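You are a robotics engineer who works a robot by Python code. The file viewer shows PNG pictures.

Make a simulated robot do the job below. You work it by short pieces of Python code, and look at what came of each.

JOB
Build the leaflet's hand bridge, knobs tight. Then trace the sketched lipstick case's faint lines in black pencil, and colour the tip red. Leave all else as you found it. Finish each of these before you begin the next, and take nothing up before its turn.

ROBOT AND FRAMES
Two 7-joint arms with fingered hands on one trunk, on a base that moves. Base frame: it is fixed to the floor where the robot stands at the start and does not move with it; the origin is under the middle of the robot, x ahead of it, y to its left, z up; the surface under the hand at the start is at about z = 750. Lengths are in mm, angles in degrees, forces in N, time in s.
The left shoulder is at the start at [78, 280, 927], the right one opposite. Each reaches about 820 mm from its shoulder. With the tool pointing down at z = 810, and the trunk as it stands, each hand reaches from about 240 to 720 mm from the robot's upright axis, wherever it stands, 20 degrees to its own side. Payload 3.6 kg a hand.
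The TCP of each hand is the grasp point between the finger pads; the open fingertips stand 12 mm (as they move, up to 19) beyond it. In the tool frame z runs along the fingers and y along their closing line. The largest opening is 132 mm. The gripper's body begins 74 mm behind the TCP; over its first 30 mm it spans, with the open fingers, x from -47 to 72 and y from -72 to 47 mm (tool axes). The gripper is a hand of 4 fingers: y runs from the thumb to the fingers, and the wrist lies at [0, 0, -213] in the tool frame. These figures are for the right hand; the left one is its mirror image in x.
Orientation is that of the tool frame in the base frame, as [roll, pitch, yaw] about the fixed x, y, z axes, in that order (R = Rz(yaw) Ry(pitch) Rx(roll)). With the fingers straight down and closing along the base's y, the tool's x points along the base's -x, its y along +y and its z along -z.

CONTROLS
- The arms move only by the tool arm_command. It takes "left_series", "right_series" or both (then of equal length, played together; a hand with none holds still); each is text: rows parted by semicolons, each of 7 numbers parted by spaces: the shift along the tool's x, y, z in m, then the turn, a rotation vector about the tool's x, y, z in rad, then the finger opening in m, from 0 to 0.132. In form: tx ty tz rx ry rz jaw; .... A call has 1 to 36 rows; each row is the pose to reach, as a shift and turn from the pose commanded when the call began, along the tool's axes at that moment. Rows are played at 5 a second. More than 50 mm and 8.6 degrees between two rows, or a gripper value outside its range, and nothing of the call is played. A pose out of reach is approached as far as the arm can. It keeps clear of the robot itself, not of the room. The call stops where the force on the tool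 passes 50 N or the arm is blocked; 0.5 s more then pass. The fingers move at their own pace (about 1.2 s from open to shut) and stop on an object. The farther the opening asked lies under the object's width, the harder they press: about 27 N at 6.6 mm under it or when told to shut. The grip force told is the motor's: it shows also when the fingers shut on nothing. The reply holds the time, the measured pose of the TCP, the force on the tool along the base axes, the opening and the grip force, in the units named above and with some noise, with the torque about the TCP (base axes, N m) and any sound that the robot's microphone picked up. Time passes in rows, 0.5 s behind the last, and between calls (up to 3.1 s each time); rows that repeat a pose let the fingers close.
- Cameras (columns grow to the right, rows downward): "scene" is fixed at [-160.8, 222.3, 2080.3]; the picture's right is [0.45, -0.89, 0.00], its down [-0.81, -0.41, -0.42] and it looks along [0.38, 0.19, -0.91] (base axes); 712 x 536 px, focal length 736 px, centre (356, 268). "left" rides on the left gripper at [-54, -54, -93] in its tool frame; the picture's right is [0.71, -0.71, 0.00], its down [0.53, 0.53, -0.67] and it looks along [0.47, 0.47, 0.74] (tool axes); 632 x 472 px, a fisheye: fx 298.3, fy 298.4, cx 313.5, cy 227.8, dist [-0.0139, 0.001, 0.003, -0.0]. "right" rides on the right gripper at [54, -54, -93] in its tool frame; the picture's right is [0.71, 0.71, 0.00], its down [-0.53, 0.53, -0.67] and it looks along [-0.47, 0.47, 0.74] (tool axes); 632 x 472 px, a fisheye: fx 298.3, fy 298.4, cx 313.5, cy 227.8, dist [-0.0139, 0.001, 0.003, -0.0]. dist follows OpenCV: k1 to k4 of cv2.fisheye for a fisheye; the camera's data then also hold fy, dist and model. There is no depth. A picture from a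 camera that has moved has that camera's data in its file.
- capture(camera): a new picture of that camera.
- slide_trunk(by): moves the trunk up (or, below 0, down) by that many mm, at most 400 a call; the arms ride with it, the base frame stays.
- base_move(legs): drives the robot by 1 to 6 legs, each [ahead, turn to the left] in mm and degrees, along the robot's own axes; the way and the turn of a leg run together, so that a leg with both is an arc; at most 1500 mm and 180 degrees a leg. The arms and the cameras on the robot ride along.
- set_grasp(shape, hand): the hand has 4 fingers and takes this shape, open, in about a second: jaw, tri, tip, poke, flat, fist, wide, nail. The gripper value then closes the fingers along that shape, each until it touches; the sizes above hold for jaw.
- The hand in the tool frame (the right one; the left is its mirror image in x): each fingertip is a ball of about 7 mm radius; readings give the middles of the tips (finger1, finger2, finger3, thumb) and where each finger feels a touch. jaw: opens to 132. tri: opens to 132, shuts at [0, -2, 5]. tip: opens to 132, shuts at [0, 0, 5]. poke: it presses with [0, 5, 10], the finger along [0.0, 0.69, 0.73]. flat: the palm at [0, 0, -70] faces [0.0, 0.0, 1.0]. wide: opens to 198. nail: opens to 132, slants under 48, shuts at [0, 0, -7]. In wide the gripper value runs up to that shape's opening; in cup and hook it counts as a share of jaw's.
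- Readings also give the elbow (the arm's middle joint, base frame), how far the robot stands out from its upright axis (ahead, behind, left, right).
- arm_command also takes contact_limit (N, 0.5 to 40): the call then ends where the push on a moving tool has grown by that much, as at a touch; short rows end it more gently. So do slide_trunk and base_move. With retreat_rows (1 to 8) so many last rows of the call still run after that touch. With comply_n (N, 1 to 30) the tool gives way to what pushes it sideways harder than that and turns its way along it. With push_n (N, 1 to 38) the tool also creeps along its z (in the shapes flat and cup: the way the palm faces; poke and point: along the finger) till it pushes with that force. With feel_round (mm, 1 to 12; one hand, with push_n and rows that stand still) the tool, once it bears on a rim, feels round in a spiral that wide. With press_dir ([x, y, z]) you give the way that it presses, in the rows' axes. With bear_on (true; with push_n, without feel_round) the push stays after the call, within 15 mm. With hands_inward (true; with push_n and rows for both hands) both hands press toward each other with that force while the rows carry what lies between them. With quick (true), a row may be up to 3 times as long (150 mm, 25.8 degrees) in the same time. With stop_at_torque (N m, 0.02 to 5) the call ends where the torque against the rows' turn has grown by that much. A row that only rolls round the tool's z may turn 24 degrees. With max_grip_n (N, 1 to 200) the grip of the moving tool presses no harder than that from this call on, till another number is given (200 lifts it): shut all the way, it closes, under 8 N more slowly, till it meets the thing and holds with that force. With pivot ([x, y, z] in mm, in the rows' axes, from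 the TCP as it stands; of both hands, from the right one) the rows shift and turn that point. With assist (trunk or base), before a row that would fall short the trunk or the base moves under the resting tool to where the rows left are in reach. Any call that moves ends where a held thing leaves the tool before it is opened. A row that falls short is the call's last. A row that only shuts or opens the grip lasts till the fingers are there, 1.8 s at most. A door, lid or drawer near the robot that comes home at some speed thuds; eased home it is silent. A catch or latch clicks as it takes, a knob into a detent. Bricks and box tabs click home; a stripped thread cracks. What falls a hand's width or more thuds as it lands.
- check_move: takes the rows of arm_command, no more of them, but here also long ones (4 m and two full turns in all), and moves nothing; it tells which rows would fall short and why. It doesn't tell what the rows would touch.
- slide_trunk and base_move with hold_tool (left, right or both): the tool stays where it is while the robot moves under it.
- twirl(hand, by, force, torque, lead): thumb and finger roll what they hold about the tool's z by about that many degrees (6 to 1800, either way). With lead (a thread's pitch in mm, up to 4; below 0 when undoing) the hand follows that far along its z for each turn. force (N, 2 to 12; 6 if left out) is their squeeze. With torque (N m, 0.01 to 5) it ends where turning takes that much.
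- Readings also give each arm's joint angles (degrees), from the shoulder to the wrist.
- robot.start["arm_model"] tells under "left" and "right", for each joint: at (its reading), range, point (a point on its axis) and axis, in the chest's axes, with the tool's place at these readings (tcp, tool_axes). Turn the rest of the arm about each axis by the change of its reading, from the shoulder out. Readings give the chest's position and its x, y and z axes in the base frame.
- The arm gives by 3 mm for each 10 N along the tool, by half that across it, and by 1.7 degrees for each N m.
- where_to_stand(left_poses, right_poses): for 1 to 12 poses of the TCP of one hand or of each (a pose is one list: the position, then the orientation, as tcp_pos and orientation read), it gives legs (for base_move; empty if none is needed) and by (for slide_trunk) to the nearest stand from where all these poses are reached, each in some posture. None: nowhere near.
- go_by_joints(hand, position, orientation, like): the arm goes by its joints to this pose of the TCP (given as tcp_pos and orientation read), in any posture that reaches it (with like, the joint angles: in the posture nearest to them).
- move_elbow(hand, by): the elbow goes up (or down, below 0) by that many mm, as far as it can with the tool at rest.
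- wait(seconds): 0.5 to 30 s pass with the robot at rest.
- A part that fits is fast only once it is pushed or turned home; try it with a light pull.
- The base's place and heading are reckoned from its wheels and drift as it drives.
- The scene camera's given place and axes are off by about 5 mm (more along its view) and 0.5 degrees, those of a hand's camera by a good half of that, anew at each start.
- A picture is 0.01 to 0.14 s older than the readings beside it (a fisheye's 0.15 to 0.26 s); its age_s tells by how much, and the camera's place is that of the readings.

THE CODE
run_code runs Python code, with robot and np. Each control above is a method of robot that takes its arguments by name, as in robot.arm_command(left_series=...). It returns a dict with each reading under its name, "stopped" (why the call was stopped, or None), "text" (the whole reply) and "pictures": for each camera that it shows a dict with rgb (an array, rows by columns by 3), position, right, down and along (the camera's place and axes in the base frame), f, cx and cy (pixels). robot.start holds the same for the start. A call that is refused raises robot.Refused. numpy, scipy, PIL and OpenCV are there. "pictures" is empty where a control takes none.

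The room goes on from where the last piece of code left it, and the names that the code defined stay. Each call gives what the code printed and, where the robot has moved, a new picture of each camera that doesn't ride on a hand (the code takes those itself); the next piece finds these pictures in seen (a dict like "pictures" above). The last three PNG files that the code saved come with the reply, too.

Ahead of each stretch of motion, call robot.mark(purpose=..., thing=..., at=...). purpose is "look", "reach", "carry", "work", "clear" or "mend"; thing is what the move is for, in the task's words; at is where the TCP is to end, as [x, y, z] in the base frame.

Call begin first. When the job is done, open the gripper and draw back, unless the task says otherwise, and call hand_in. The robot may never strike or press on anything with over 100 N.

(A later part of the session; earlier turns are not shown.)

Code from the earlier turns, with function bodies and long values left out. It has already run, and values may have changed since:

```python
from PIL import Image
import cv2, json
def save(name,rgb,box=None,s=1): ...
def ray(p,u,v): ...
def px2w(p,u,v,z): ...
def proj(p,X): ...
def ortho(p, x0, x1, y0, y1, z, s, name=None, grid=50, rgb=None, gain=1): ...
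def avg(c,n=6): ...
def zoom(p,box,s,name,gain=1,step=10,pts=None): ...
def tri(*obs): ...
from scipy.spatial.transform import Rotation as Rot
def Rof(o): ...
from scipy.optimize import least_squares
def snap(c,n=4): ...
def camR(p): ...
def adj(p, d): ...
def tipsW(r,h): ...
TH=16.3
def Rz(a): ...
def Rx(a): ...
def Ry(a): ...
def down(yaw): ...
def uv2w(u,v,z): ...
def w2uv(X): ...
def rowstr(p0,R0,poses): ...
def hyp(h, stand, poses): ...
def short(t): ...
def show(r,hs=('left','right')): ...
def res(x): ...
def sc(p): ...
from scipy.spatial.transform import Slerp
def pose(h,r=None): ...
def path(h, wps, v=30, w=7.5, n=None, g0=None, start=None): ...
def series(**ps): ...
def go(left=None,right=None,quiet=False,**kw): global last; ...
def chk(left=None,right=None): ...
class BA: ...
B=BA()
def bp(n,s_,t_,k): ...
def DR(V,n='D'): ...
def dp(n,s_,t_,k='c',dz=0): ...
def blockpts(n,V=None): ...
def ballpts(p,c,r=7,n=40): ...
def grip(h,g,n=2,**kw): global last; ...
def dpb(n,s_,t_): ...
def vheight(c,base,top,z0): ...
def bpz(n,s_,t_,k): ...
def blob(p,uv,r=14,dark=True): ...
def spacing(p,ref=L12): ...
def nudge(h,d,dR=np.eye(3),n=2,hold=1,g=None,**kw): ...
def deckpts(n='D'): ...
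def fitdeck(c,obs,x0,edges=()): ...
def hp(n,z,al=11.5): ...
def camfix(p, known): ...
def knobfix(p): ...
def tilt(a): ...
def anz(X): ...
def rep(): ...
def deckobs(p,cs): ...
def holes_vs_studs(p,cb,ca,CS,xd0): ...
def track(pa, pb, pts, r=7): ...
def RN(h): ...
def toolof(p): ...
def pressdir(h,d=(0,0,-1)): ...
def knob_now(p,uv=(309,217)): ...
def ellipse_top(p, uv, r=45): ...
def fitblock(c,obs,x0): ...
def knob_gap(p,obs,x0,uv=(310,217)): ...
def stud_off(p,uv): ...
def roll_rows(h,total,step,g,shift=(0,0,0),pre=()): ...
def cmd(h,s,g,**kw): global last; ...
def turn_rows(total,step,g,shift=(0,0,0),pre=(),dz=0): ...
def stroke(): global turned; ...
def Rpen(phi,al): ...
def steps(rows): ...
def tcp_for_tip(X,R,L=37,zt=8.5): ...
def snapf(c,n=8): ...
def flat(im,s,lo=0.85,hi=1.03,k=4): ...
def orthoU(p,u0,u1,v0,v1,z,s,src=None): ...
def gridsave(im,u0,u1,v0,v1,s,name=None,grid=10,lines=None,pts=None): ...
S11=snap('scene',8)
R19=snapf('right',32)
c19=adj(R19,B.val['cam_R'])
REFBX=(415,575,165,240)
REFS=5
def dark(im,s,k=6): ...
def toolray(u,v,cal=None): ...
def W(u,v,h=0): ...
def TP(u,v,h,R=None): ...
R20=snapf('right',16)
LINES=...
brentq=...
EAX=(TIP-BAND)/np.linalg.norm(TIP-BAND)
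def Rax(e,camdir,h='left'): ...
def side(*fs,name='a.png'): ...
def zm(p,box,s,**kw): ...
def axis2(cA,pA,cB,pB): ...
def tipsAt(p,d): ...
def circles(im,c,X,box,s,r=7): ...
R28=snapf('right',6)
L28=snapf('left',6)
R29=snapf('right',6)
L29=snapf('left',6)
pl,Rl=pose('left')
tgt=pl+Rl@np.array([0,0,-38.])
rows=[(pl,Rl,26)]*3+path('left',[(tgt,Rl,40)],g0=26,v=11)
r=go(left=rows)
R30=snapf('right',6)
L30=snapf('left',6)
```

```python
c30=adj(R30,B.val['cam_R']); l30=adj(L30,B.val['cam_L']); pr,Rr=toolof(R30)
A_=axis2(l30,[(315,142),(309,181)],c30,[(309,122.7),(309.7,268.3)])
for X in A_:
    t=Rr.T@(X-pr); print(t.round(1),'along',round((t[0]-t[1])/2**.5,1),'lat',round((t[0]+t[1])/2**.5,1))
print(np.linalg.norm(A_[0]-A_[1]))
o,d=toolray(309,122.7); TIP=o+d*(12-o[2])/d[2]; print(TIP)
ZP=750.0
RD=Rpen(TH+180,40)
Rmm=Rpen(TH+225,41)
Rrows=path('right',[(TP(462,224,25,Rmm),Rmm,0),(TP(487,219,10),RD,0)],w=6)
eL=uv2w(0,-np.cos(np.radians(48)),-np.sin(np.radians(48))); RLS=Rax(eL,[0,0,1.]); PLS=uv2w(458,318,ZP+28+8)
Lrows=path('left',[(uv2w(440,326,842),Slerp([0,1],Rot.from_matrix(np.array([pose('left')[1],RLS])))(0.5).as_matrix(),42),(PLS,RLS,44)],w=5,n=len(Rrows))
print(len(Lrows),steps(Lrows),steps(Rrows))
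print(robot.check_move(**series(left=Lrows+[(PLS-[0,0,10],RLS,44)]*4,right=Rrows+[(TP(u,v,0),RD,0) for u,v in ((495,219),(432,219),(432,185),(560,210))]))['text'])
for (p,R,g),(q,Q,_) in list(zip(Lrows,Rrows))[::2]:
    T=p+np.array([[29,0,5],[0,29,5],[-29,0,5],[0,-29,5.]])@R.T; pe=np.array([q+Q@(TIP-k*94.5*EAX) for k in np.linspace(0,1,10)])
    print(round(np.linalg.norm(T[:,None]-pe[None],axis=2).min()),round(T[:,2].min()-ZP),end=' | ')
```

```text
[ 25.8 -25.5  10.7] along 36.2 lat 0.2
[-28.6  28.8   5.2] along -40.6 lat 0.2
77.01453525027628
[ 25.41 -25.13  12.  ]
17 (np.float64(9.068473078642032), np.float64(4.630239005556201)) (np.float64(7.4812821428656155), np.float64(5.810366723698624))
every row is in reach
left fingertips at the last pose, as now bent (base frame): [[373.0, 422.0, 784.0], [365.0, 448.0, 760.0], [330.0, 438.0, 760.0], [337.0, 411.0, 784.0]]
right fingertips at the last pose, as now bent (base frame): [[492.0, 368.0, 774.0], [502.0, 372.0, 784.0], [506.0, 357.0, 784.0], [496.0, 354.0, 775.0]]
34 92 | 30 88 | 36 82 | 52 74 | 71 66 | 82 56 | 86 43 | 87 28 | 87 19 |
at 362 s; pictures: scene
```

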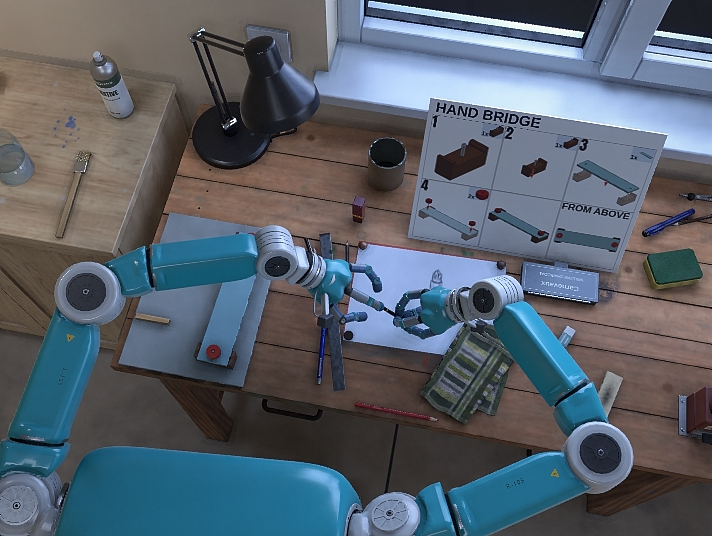

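```python
TIP=np.array([25.7,-25.4,11.0])
Rrows=path('right',[(TP(462,224,25,Rmm),Rmm,0),(TP(487,219,10),RD,0)],w=6)
Lrows=[(*pose('left'),40)]*2+path('left',[(uv2w(440,326,842),Slerp([0,1],Rot.from_matrix(np.array([pose('left')[1],RLS])))(0.5).as_matrix(),42),(PLS-[0,0,4],RLS,44)],w=5,n=len(Rrows)-1)
robot.mark(purpose='carry',thing='black pencil to the faint lines',at=Rrows[-1][0].round(1).tolist())
r=go(left=Lrows,right=Rrows); print(r.get('right_touch'))
robot.mark(purpose='work',thing='hold the sheet still',at=(PLS-[0,0,10]).round(1).tolist())
r=grip('left',44,6,push_n=4,press_dir=pressdir('left'),bear_on=True); print(r.get('left_touch')); show(r,('right',)); print(r.get('right_touch'))
R31=snapf('right',12); L31=snapf('left',16)
c31=adj(R31,B.val['cam_R']); l31=adj(L31,B.val['cam_L'])
side(zm(L31,(130,0,480,300),2,gain=1.1,step=50),zm(R31,(170,0,420,300),2,gain=1.1,step=50))
bx=(422,572,160,245); im=orthoU(c31,*bx,ZP,7); im2=orthoU(l31,*bx,ZP,7)
side(gridsave(flat(im,7),*bx,7,lines=LINES),gridsave(flat(im2,7),*bx,7,lines=LINES),name='b.png')
```

```text
stopped: None clock 366.4
left [350.6, 432.1, 783.0] [-147.4, 27.9, 159.6] F [-0.1, 0.6, -0.2] M [0.0, 0.04, -0.02] w 44.7 gf 0.1
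   tips [[-27.1, 0.0, 5.4], [0.3, 29.2, 4.7], [28.9, -0.2, 4.4], [0.1, -28.3, 5.1]] J [112.4, 10.1, -92.2, 53.9, 139.2, -45.8, 88.8] elbow [80.6, 739.1, 990.0]
right [424.4, 350.9, 791.1] [149.3, 27.4, 143.7] F [-0.2, 0.3, 0.3] M [0.02, 0.0, 0.01] w 11.0 gf 20.3
   tips [[8.3, 0.5, 4.0], [1.0, 8.6, 3.9], [-8.9, 0.3, 4.4], [-0.3, -8.1, 2.6]] J [83.0, 81.3, -68.3, 123.9, 56.5, -71.2, 30.5] elbow [227.5, 32.3, 980.6]
  > left joints allow a turn about the tool's z of: [270.0, -70.0]
  > right joints allow a turn about the tool's z of: [190.0, -210.0]
[[6.8, -2.7, 8.6], [-2.8, 6.9, 9.3], [-6.7, 3.1, 9.5], [2.7, -7.0, 7.2]]
stopped: None clock 368.1
left [350.7, 434.4, 776.2] [-147.6, 28.1, 159.6] F [-0.6, 1.2, 5.2] M [0.09, 0.03, 0.0] w 44.3 gf 0.1
   tips [[-27.1, 0.0, 5.4], [-0.1, 28.4, 5.2], [27.8, -0.2, 5.0], [0.1, -28.3, 5.1]] J [111.8, 9.9, -92.3, 53.9, 138.7, -45.2, 88.7] elbow [81.4, 741.1, 985.6]
  > left joints allow a turn about the tool's z of: [270.0, -70.0]
[None, None, [33.5, 4.5, 8.4], None]
stopped: None clock 368.1
right [424.7, 351.1, 790.9] [149.3, 27.4, 143.7] F [0.0, 0.5, -0.2] M [-0.04, 0.02, 0.02] w 11.1 gf 19.8
   tips [[8.3, 0.5, 4.0], [1.0, 8.6, 3.9], [-8.9, 0.3, 4.4], [-0.3, -8.1, 2.6]] J [82.9, 81.3, -68.3, 123.8, 56.4, -71.1, 30.4] elbow [227.5, 32.3, 980.6]
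  > left joints allow a turn about the tool's z of: [270.0, -70.0]
[[7.3, -3.2, 8.9], [-3.1, 6.3, 9.5], [-7.3, 2.8, 8.5], [3.0, -6.6, 8.1]]
at 368 s; pictures: scene, a.png, b.png
```

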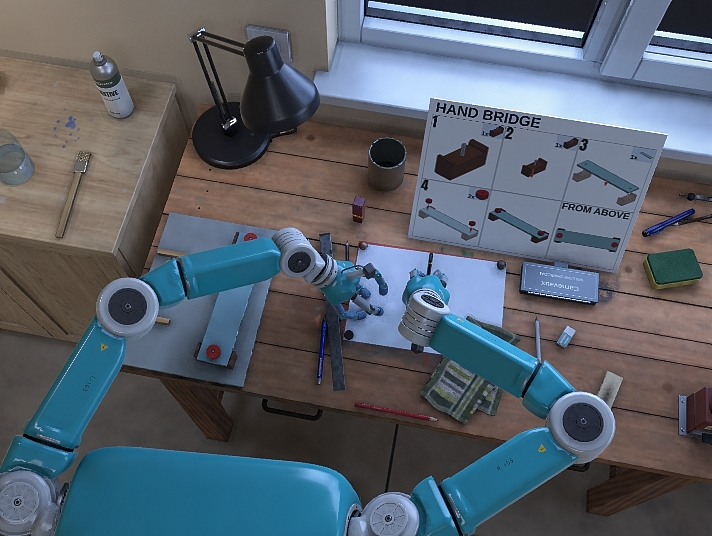

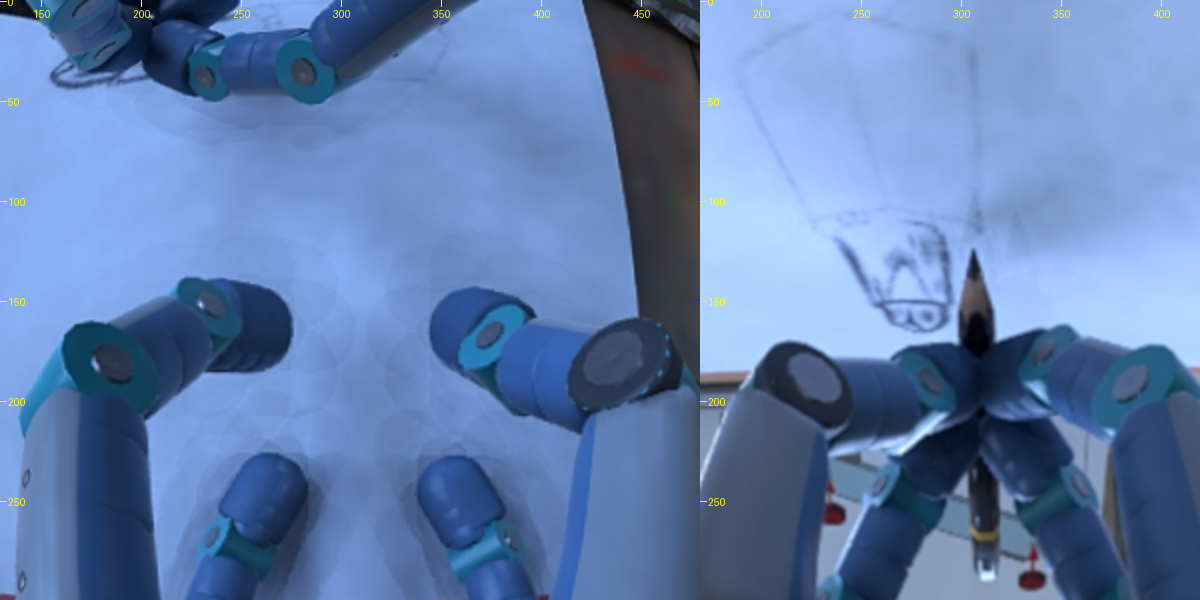

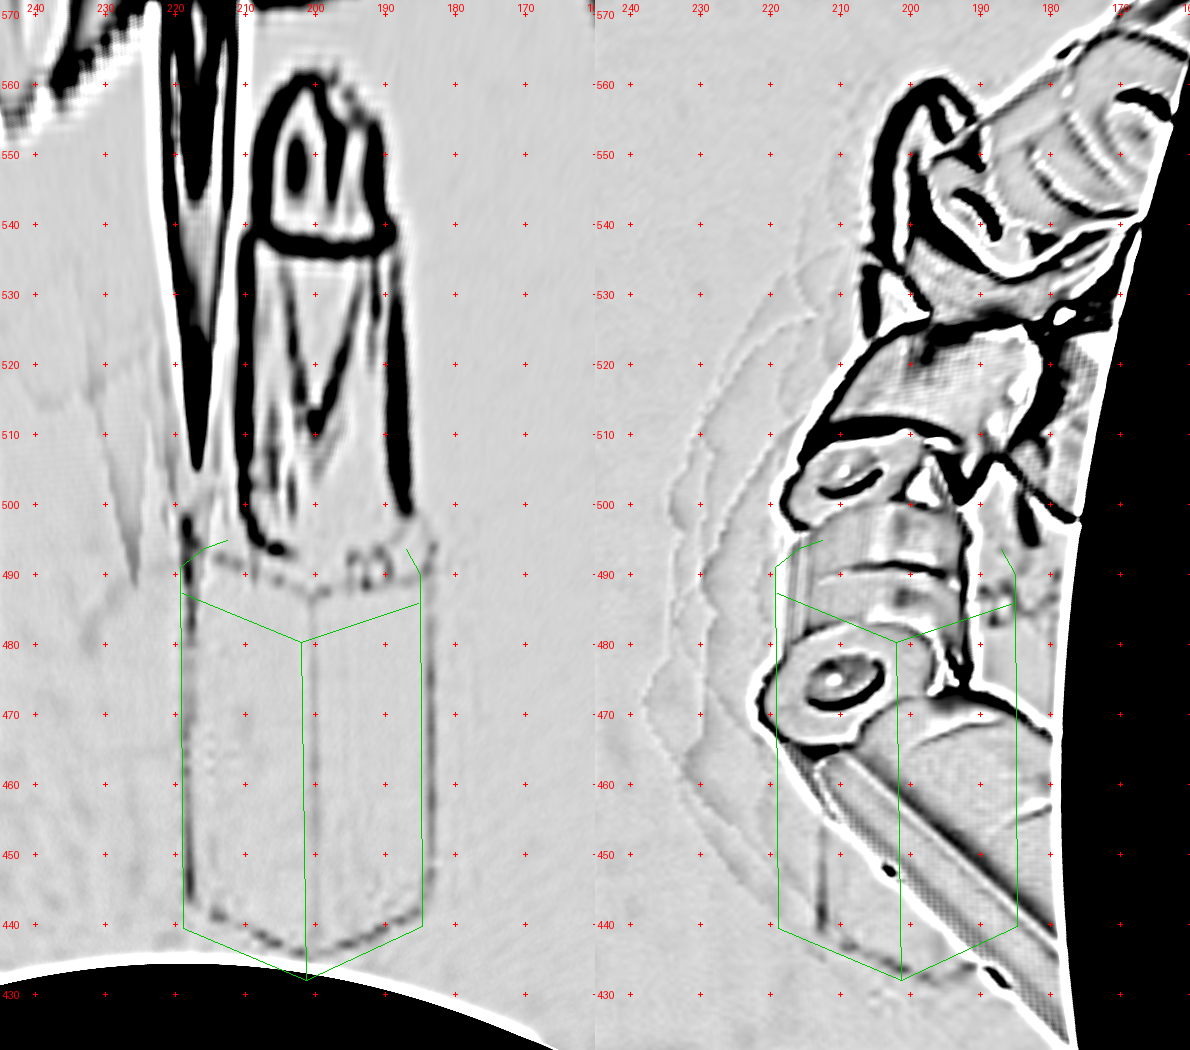

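```python
from scipy.ndimage import map_coordinates
from scipy.optimize import minimize
def darkimg(p,k=11):
    g=p['f32'].mean(-1); bg=cv2.GaussianBlur(cv2.morphologyEx(cv2.GaussianBlur(g,(0,0),.7),cv2.MORPH_CLOSE,cv2.getStructuringElement(cv2.MORPH_ELLIPSE,(k,k))),(0,0),1.5)
    return 1-g/np.maximum(bg,1)
def squash(x): return np.tanh(np.clip(x,0,None)/0.10)
REFD=orthoU(c19,*REFBX,751,REFS,src=darkimg(R19).astype(np.float32))
us_=REFBX[1]-(np.arange(REFD.shape[0])+.5)/REFS; vs_=REFBX[3]-(np.arange(REFD.shape[1])+.5)/REFS
VV,UU=np.meshgrid(vs_,us_)
def linemask(Ls,w):
    m=np.zeros(REFD.shape,np.uint8)
    for L in Ls: cv2.polylines(m,[np.array([[(REFBX[3]-v)*REFS-.5,(REFBX[1]-u)*REFS-.5] for u,v in L]).round().astype(np.int32)],False,1,int(w*REFS))
    return m>0
REFM=(linemask(LINES,5)|((UU>483)&(UU<563)&(VV>186)&(VV<215)))&~((abs(UU-469)<8)&(VV<188))
def UV3(u,v,z): 
    c,s_=np.cos(np.radians(TH)),np.sin(np.radians(TH)); u=np.asarray(u,float); v=np.asarray(v,float); return np.stack([u*c-v*s_,u*s_+v*c,np.zeros_like(u)+z],-1)
def handmask(uv,tipq,pad=3):
    # False where the pencil or the fingers cover the picture
    x,y=uv[:,0],uv[:,1]; w=np.clip((y-tipq[1])*0.27,0,10)+pad
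    return (y>2)&(y<160)&~((y>tipq[1]-pad)&(abs(x-tipq[0])<w))
def register(p,tipq=None,mask=None,x0=None,ref=None,sig=(3,3,2,.002,.002,.006),verbose=True):
    # pose of the camera over the sketch (sketch plane at ZP); x: shift in u,v,z and turns about u,v,z
    c0=adj(p,B.val['cam_R']); D=darkimg(p); m=(REFM if mask is None else mask).copy(); m[1::2]=0; m[:,1::2]=0
    X=UV3(UU[m],VV[m],ZP); ref=REFD if ref is None else ref; Ru=Rz(TH)
    def cam(x):
        q=dict(c0); q['position']=np.array(c0['position'])+Ru@x[:3]; M=Rot.from_rotvec(Ru@x[3:]).as_matrix()@camR(c0); q['right'],q['down'],q['along']=M.T; return q
    x=np.zeros(6) if x0 is None else np.array(x0,float); sig=np.array(sig)
    for bl in (3.,1.5,.6):
        Db=cv2.GaussianBlur(squash(D).astype(np.float32),(0,0),bl); rb=cv2.GaussianBlur(squash(ref).astype(np.float32),(0,0),(bl*.45+.1)*REFS)[m]
        uv=proj(cam(x),X); ok=handmask(uv,tipq,3+2*bl) if tipq is not None else (uv[:,1]>2)
        Xo=X[ok]; ro=rb[ok]-rb[ok].mean(); ro/=np.linalg.norm(ro)
        def res(y):
            uv=proj(cam(y*sig),Xo); a=map_coordinates(Db,[uv[:,1],uv[:,0]],order=1,mode='nearest'); a=a-a.mean(); a/=np.linalg.norm(a)+1e-9
            return np.r_[(a-ro)*30,y]
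        s_=least_squares(res,x/sig,diff_step=None,jac=lambda y:np.array([(res(y+e_)-res(y-e_))/.06 for e_ in np.eye(6)*.03]).T,max_nfev=40); x=s_.x*sig
    ncc=1-(s_.fun[:-6]**2).sum()/1800
    if verbose: print('reg',x[:3].round(2),np.degrees(x[3:]).round(2),'ncc',round(ncc,2))
    q=cam(x); q['x']=x; return q
def findtip(p,near=(307,123),rad=9):
    g=p['f32'].mean(-1); x0,y0=int(near[0]),int(near[1]); bgv=np.median(g[y0-rad-6:y0+rad+6,x0-14:x0+15]); dk=1-g/bgv
    ys=np.arange(y0-rad,y0+rad+12); wd=[];cx=[]
    for y in ys:
        row=np.clip(dk[y,x0-10:x0+11]-.12,0,None); wd.append(row.sum()); cx.append((row*np.arange(x0-10,x0+11)).sum()/max(row.sum(),1e-6))
    return ys,np.array(wd),np.array(cx)
ZP=752.0
ys,wd,cx=findtip(R31); print(np.c_[ys,wd,cx].round(2)[4:22])
for p,tq in ((R20,(307.2,117)),(R31,(306,123.5))):
    q=register(p,tq); print('cam height',q['position'][2]-ZP)
side(zm(R31,(285,100,330,165),12,step=5),zm(R31,(285,245,335,300),12,step=5).resize((709,780)))
```

```text
[[118.     0.     0.  ]
 [119.     0.     0.  ]
 [120.     0.     0.  ]
 [121.     0.     0.  ]
 [122.     0.     0.  ]
 [123.     0.     0.  ]
 [124.     0.09 306.07]
 [125.     0.56 306.3 ]
 [126.     0.95 306.32]
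 [127.     1.27 306.38]
 [128.     1.57 306.39]
 [129.     1.89 306.36]
 [130.     2.44 306.46]
 [131.     2.83 306.57]
 [132.     3.   306.64]
 [133.     3.33 306.77]
 [134.     3.86 306.79]
 [135.     4.03 306.73]]
reg [-0.85  0.25  2.59] [0.02 0.08 0.19] ncc 0.97
cam height 66.52518814170128
reg [-7.    1.28  1.51] [-0.1  -0.35  0.1 ] ncc 0.91
cam height 63.233701283355
at 368 s; pictures: a.png
```

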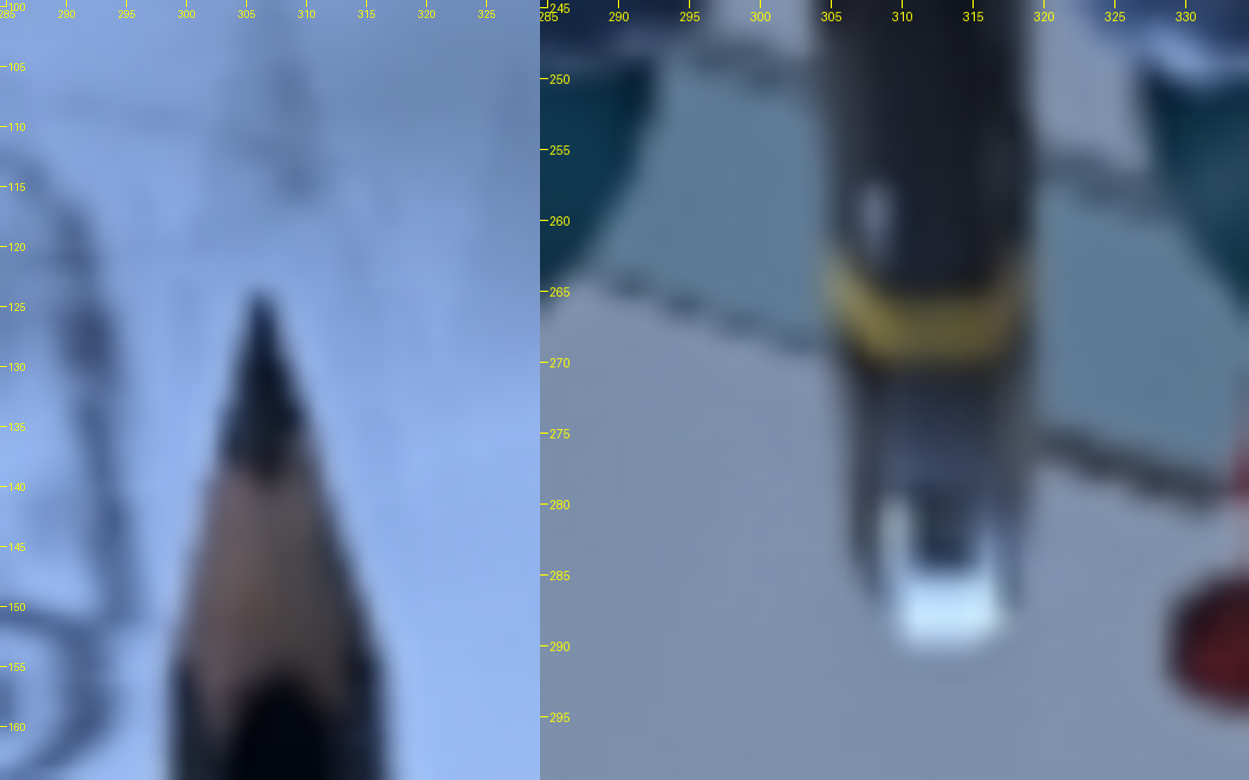

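```python
S12=snap('scene',8)
def dense(p): return np.clip(p['f32']*1.2,0,255).astype(np.uint8)
R31b=snapf('right',8); print(toolof(R31)[0],toolof(R31b)[0],R31.get('age_s'),np.abs(R31b['f32']-R31['f32']).mean())
Image.fromarray(np.vstack([dense(R20)[:260],dense(R31)[:260]])).resize((1264,1040),Image.BICUBIC).save('a.png')
Image.fromarray(dense(L31)).resize((1264,944),Image.BICUBIC).save('b.png')
side(zm(S11,(330,225,520,365),3.3,step=20),zm(S12,(330,225,520,365),3.3,step=20),name='c.png')
```

```text
[424.96 351.89 791.3 ] [424.96 351.89 791.3 ] 0.203 0.30812392
at 368 s; pictures: a.png, b.png, c.png
```

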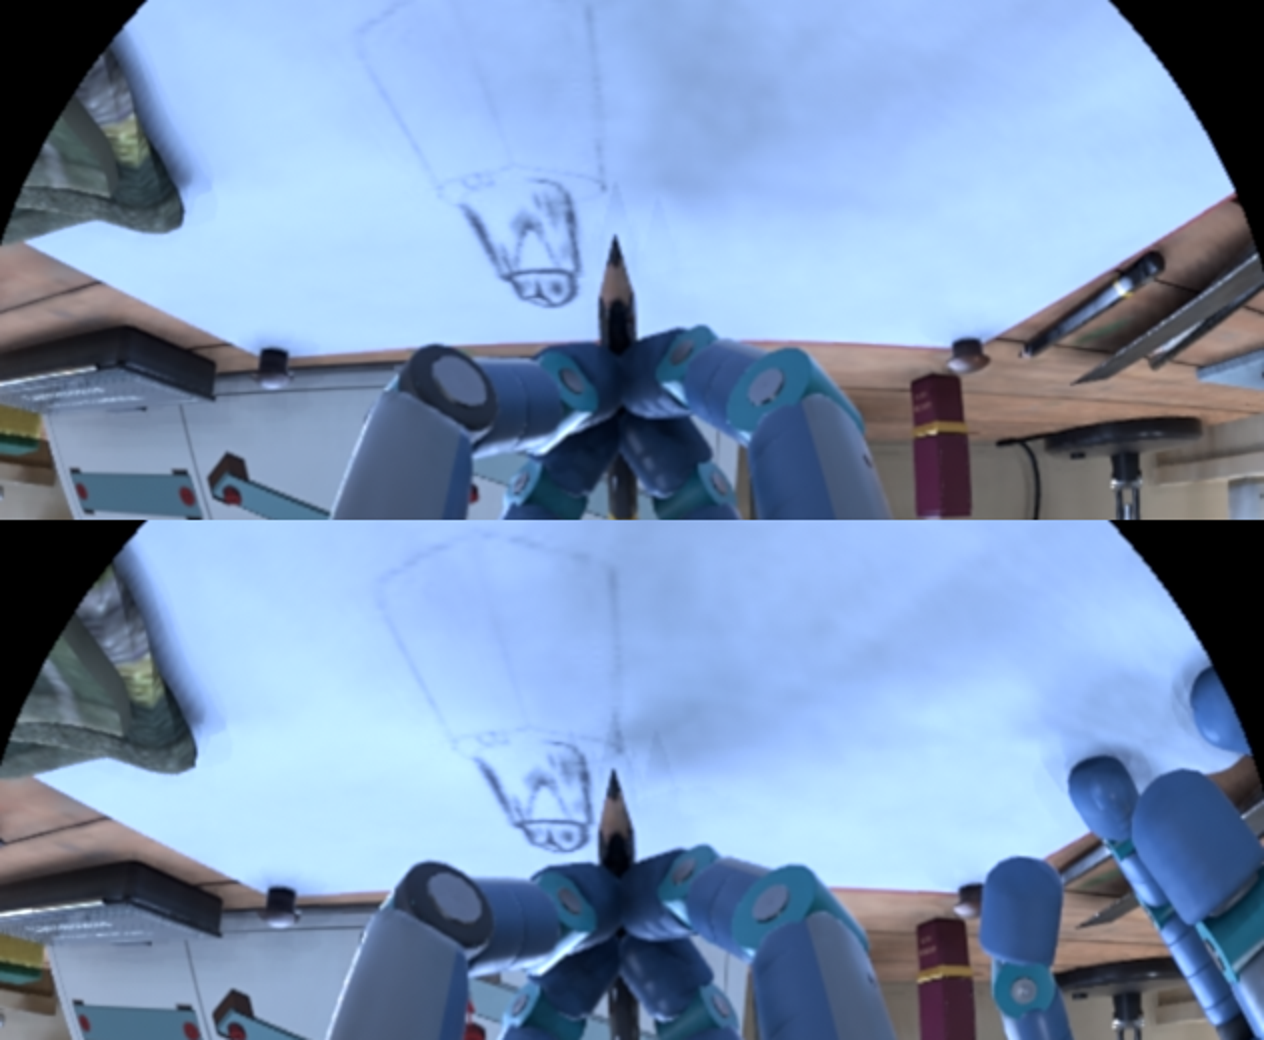

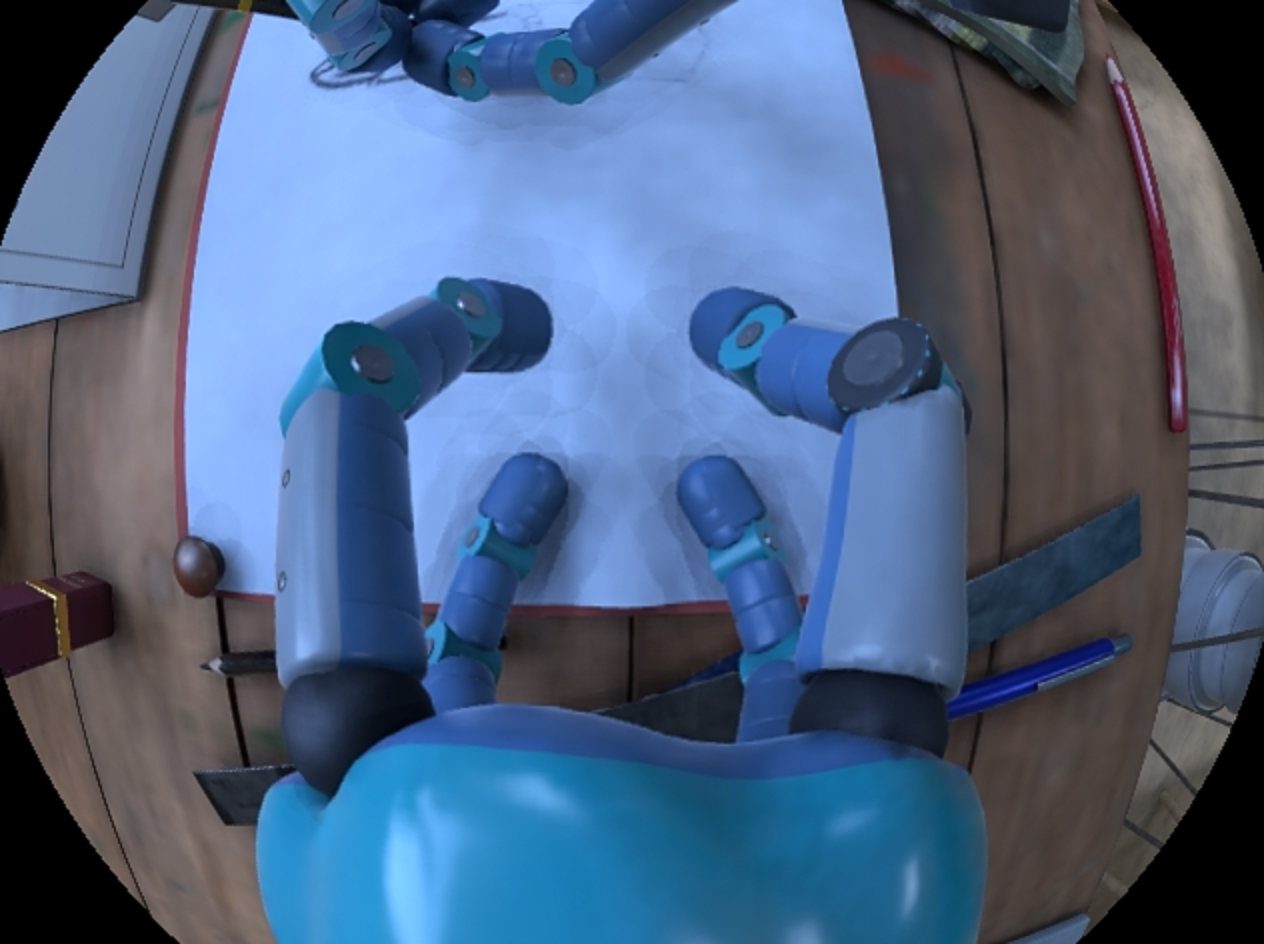

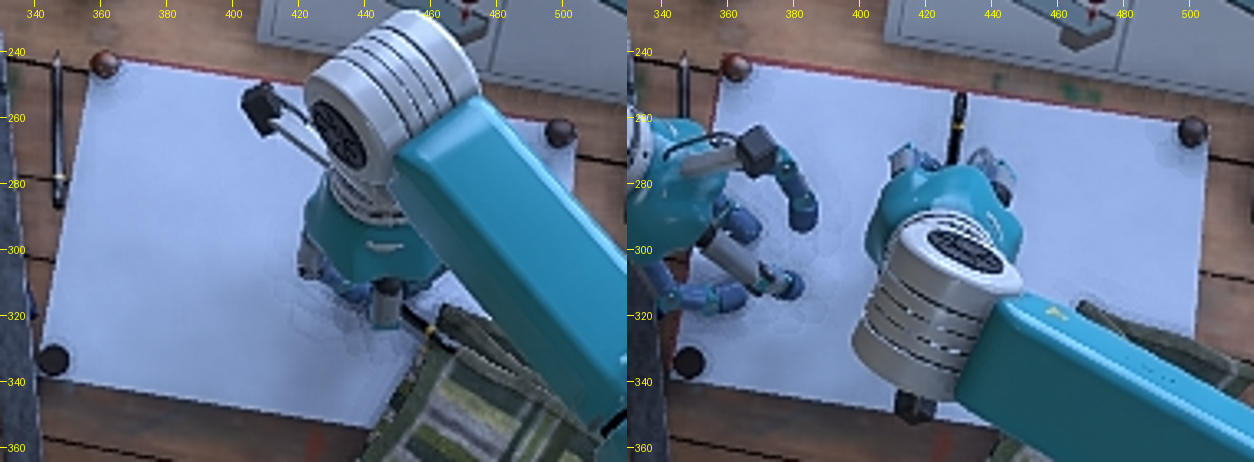

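```python
o,d=toolray(306.3,124.2); o2,d2=toolray(312,263.5)
for dz in (2,4,6):
    z=brentq(lambda z:np.linalg.norm((o+d*(z+dz/2-o[2])/d[2])-(o2+d2*(z-dz/2-o2[2])/d2[2]))-77.05,-10,30); print(dz,round(z,1),(o+d*(z+dz/2-o[2])/d[2]).round(1))
TIP=o+d*(12-o[2])/d[2]; ZP=750.0
pr,Rr=toolof(R31); t=w2uv(pr+Rr@TIP); print('tip',t, 'by reading',w2uv(pose('right')[0]+pose('right')[1]@TIP))
p0,R0=pose('right'); h0=t[2]-ZP
dU,dV=489-t[0],218.2-t[1]; print(dU,dV,h0)
hs=[h0-1.5,h0-3.5]+list(np.arange(h0-5,-4,-0.8))
rows=[(p0+uv2w(dU,dV,0)*min(1,(i+1)/2)+[0,0,h-h0],R0,0) for i,h in enumerate(hs)]
robot.mark(purpose='work',thing='trace the faint lines (left edge)',at=(p0+uv2w(dU,dV,-h0)).round(1).tolist())
r=go(right=rows,contact_limit=1.0); print(r.get('right_touch'),r['left_ft_force'])
R32=snapf('right',12); c32=adj(R32,B.val['cam_R']); pr,Rr=toolof(R32); print('tip',w2uv(pr+Rr@TIP))
ys,wd,cx=findtip(R32); print(np.c_[ys,wd,cx].round(2)[6:20].T)
bx=(422,572,160,245); im=orthoU(c32,*bx,ZP,7)
side(zm(R32,(220,10,370,185),6,step=20),gridsave(flat(im,7),*bx,7,lines=LINES))
```

```text
2 10.6 [ 24.3 -25.5  11.6]
4 12.6 [ 23.4 -24.7  14.6]
6 14.5 [ 22.5 -23.9  17.5]
tip [487.62 217.41 759.46] by reading [487.13 216.81 759.07]
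1.3813910183411053 0.7875376916072696 9.459495801197932
stopped: stopped in row 12 (right hand): the force on the tool changed by as much as was asked; the commanded pose now lies on the row's line, as far along as the tool got clock 371.1
right [426.8, 351.8, 780.7] [149.4, 27.4, 143.8] F [0.2, -0.5, 1.0] M [-0.02, -0.03, 0.0] w 11.3 gf 20.1
   tips [[9.4, 0.0, 3.5], [1.0, 8.6, 3.9], [-8.9, 0.3, 4.4], [-0.3, -8.1, 2.6]] J [81.7, 80.6, -68.8, 123.4, 54.8, -70.4, 30.9] elbow [228.9, 31.3, 973.0]
  > right joints allow a turn about the tool's z of: [200.0, -210.0]
  > stopped in row 12 (right hand): the force on the tool changed by as much as was asked; the commanded pose now lies on the row's line, as far along as the tool got
[[7.1, -2.9, 9.1], [-3.2, 6.4, 9.1], [-6.7, 3.1, 8.2], [3.0, -7.9, 7.8]] [-0.7, 0.6, 4.5]
tip [488.65 216.74 748.81]
[[120.   121.   122.   123.   124.   125.   126.   127.   128.   129.   130.   131.   132.   133.  ]
 [  0.     0.01   0.02   0.07   0.33   0.99   1.61   1.97   2.09   2.27   2.67   2.92   3.13   3.44]
 [  0.   308.   308.16 309.49 310.47 309.28 308.86 308.56 308.37 308.26 307.78 307.47 307.32 307.22]]
at 371 s; pictures: scene, a.png
```

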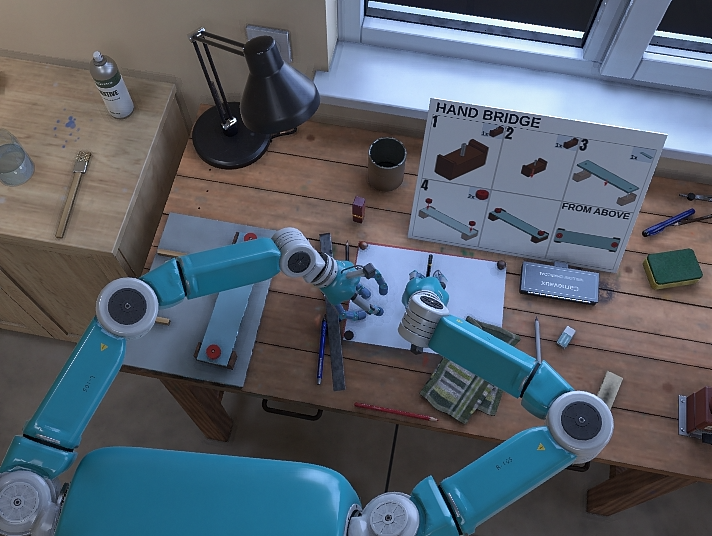

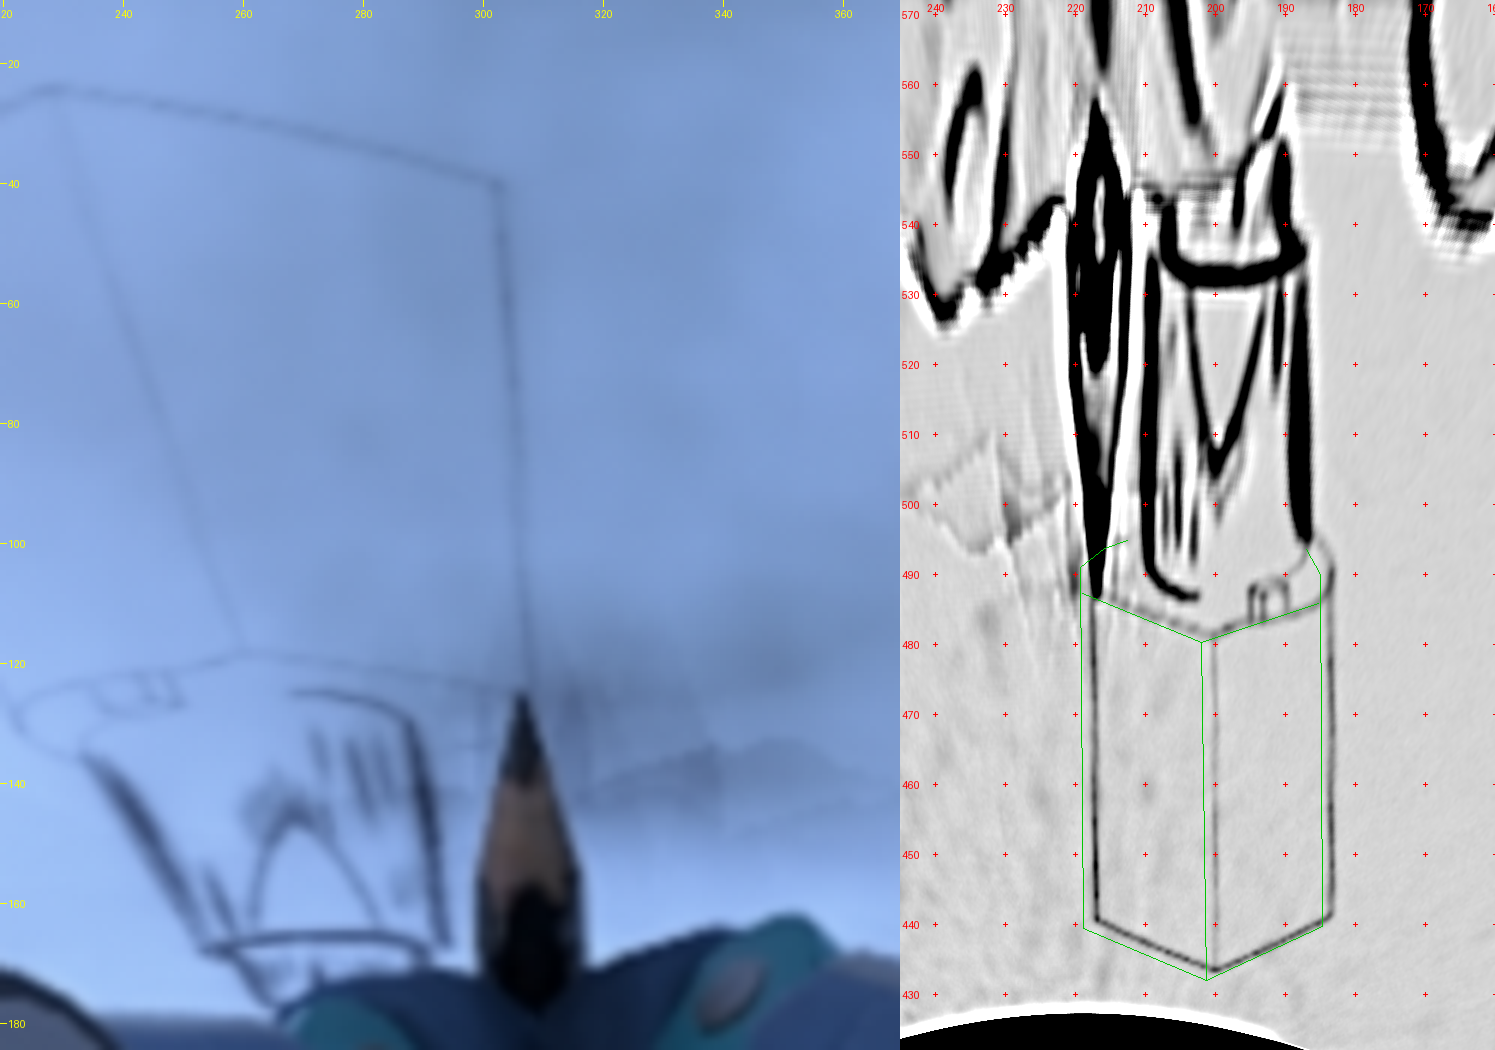

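```python
def tipsk(p,tq,mask=None,x0=None,ref=None,verbose=True):
    q=register(p,tq,mask=mask,x0=x0,ref=ref,verbose=verbose); return w2uv(px2w(q,tq[0],tq[1]+0.5,ZP))[:2],q
t,q32=tipsk(R32,(306.5,124.3)); print('tip in the sketch',t)
def stroke_rows(pts,speed=2.6,hold=1,dz=0):
    # pts: offsets (du,dv) from the commanded pose; eased at the ends
    p0,R0=pose('right'); P=np.vstack([[0,0],pts]); seg=np.linalg.norm(np.diff(P,axis=0),axis=1); rows=[]
    for i,L in enumerate(seg):
        n=max(1,int(np.ceil(L/speed+(0.8 if L>6 else 0))))
        tt=np.arange(1,n+1)/n; a=min(0.9/n,.4)
        s_=tt if n<3 else np.where(tt<a,tt**2/(2*a*(1-a)),np.where(tt>1-a,1-(1-tt)**2/(2*a*(1-a)),(tt-a/2)/(1-a)))
        for k in s_:
            d=P[i]+(P[i+1]-P[i])*k; rows.append((p0+uv2w(d[0],d[1],dz),R0,0))
    return rows+[rows[-1]]*hold
def look(tq=(306.5,124.3),mask=None,x0=None,n=10,name='a.png',bx=(422,512,170,235)):
    p=snapf('right',n); t,q=tipsk(p,tq,mask,x0); print('tip in the sketch',t.round(1),'| model',w2uv(toolof(p)[0]+toolof(p)[1]@TIP).round(1))
    im=orthoU(q,*bx,ZP,9); side(zm(p,(tq[0].__int__()-70,25,tq[0].__int__()+50,187),5,step=20),gridsave(im*1.2,*bx,9,pts=[t]+[a for L in LINES for a in L]),name=name); return p,q,t
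A3=np.array([439.3,218.8])
rows=stroke_rows([(np.array([484,219.1])-t),A3-t])
robot.mark(purpose='work',thing='trace the faint lines (left edge)',at=rows[-1][0].round(1).tolist())
r=go(right=rows,push_n=2,press_dir=pressdir('right')); print(r.get('right_touch'),r['left_ft_force'])
R33=snapf('right',10); c33=adj(R33,B.val['cam_R']); print('model',w2uv(toolof(R33)[0]+toolof(R33)[1]@TIP).round(1))
bx=(422,512,170,235); side(zm(R33,(220,60,360,195),6,step=20),gridsave(orthoU(c33,*bx,ZP,9)*1.2,*bx,9,pts=[a for L in LINES for a in L]))
L33=snapf('left',10); zm(L33,(200,0,400,80),6,step=20,gain=1.2).save('b.png')
```

```text
reg [-2.36  1.55  0.73] [0.03 0.05 0.19] ncc 0.93
tip in the sketch [485.7  218.76]
stopped: None clock 375.4
right [382.3, 338.2, 780.1] [149.3, 27.4, 143.7] F [1.1, 0.2, 1.3] M [-0.02, 0.04, 0.02] w 11.4 gf 20.1
   tips [[9.4, 0.0, 3.5], [1.0, 8.6, 3.9], [-8.9, 0.3, 4.4], [-0.3, -8.1, 2.6]] J [80.1, 84.7, -67.6, 133.6, 53.5, -73.4, 36.7] elbow [217.7, 14.8, 981.7]
  > right joints allow a turn about the tool's z of: [180.0, -220.0]
[[7.8, -3.8, 9.1], [-3.1, 6.6, 8.7], [-7.5, 3.8, 8.7], [3.1, -6.0, 6.6]] [-0.5, 0.5, 4.4]
model [443.7 217.9 749.4]
at 376 s; pictures: scene, a.png, b.png
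```

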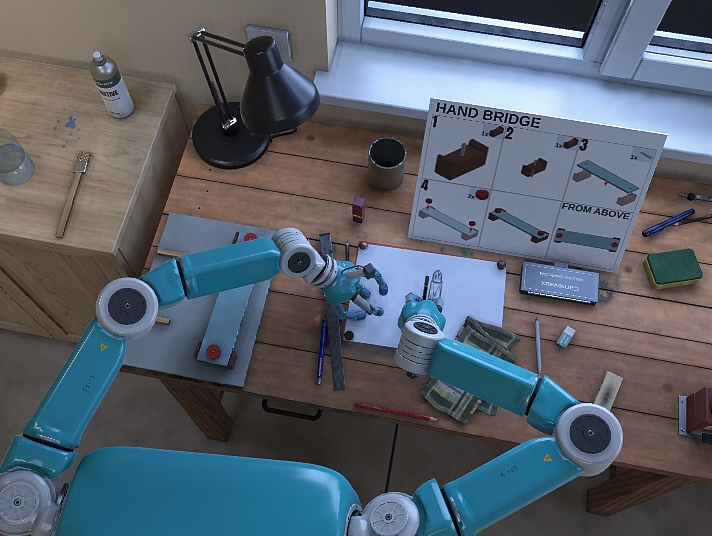

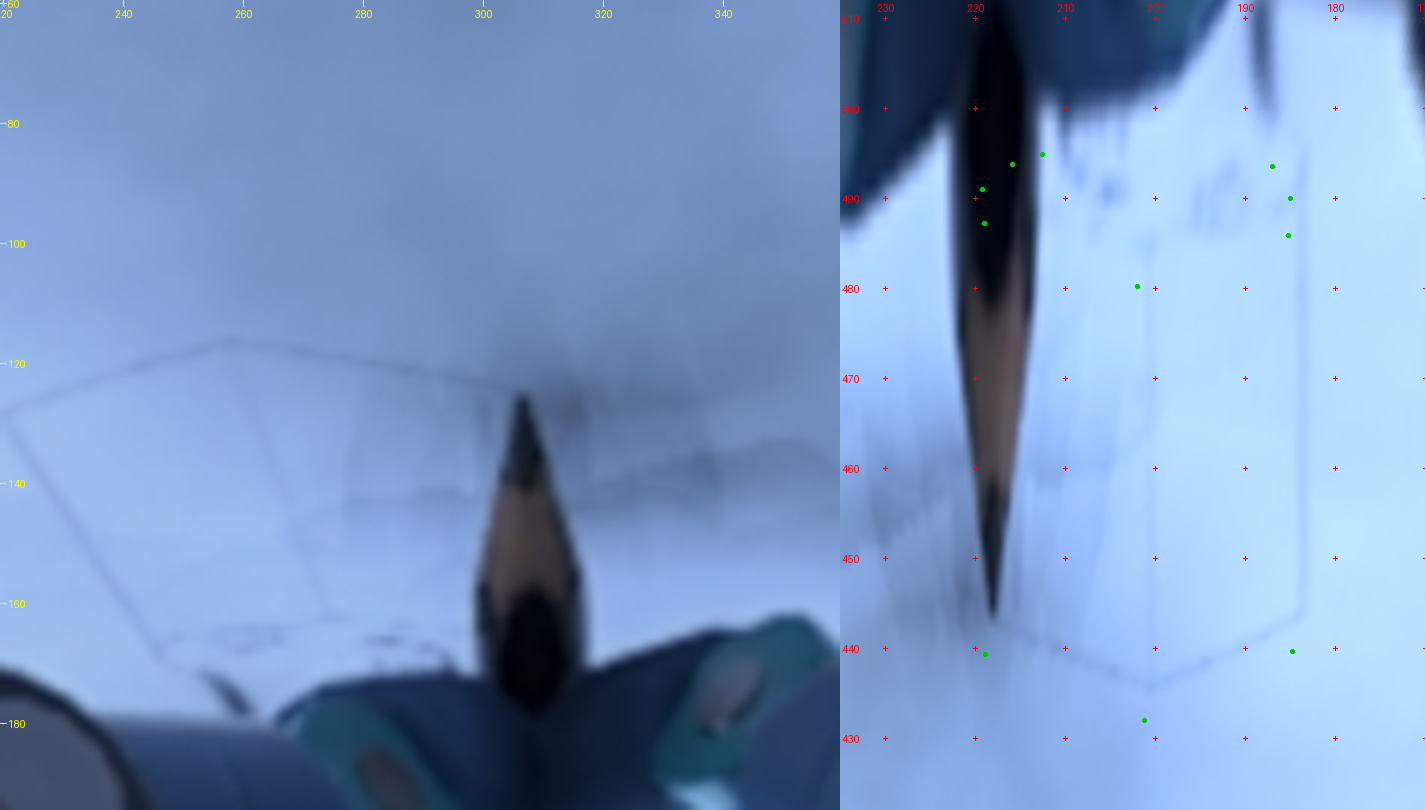

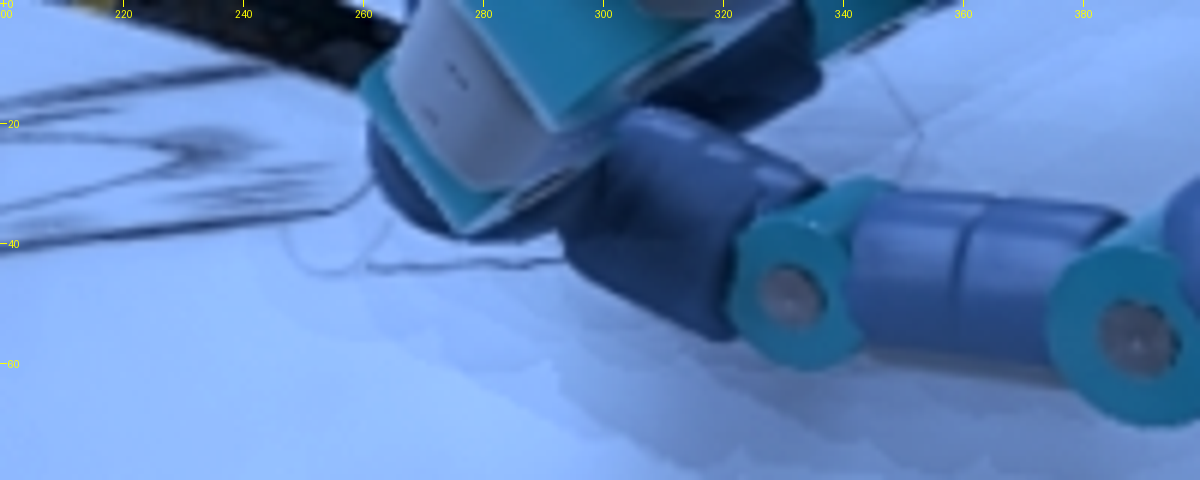

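```python
Bm=np.array([432,201.2]); C3=np.array([439.6,184.7])
rows=stroke_rows([Bm-A3+[0,-.2]],speed=2.4)
robot.mark(purpose='work',thing='trace the faint lines (bottom edges)',at=(pose('right')[0]+uv2w(*(C3-A3),0)).round(1).tolist())
r=go(right=rows,push_n=2.5,press_dir=pressdir('right')); print(r.get('right_touch'),r['left_ft_force'])
R34=snapf('right',10); c34=adj(R34,B.val['cam_R']); print('model',w2uv(toolof(R34)[0]+toolof(R34)[1]@TIP).round(1))
bx=(422,512,170,235); side(zm(R34,(240,90,380,195),6,step=20).resize((1080,810)),gridsave(orthoU(c34,*bx,ZP,9)*1.2,*bx,9,pts=[a for L in LINES for a in L]))
```

```text
stopped: None clock 377.7
right [379.7, 319.3, 780.1] [149.3, 27.4, 143.7] F [0.3, 0.9, 2.2] M [0.01, 0.04, -0.03] w 11.4 gf 20.1
   tips [[9.4, 0.0, 3.5], [1.0, 8.6, 3.9], [-8.9, 0.3, 4.4], [-0.3, -8.1, 2.6]] J [78.5, 88.8, -67.2, 135.2, 53.8, -70.7, 35.6] elbow [202.5, -2.8, 985.3]
  > right joints allow a turn about the tool's z of: [140.0, -210.0]
[[6.3, -3.5, 8.2], [-3.0, 7.0, 8.4], [-6.9, 3.1, 8.6], [2.7, -6.3, 7.0]] [-0.3, 0.3, 3.9]
model [435.5 200.6 748.7]
at 378 s; pictures: scene, a.png
```

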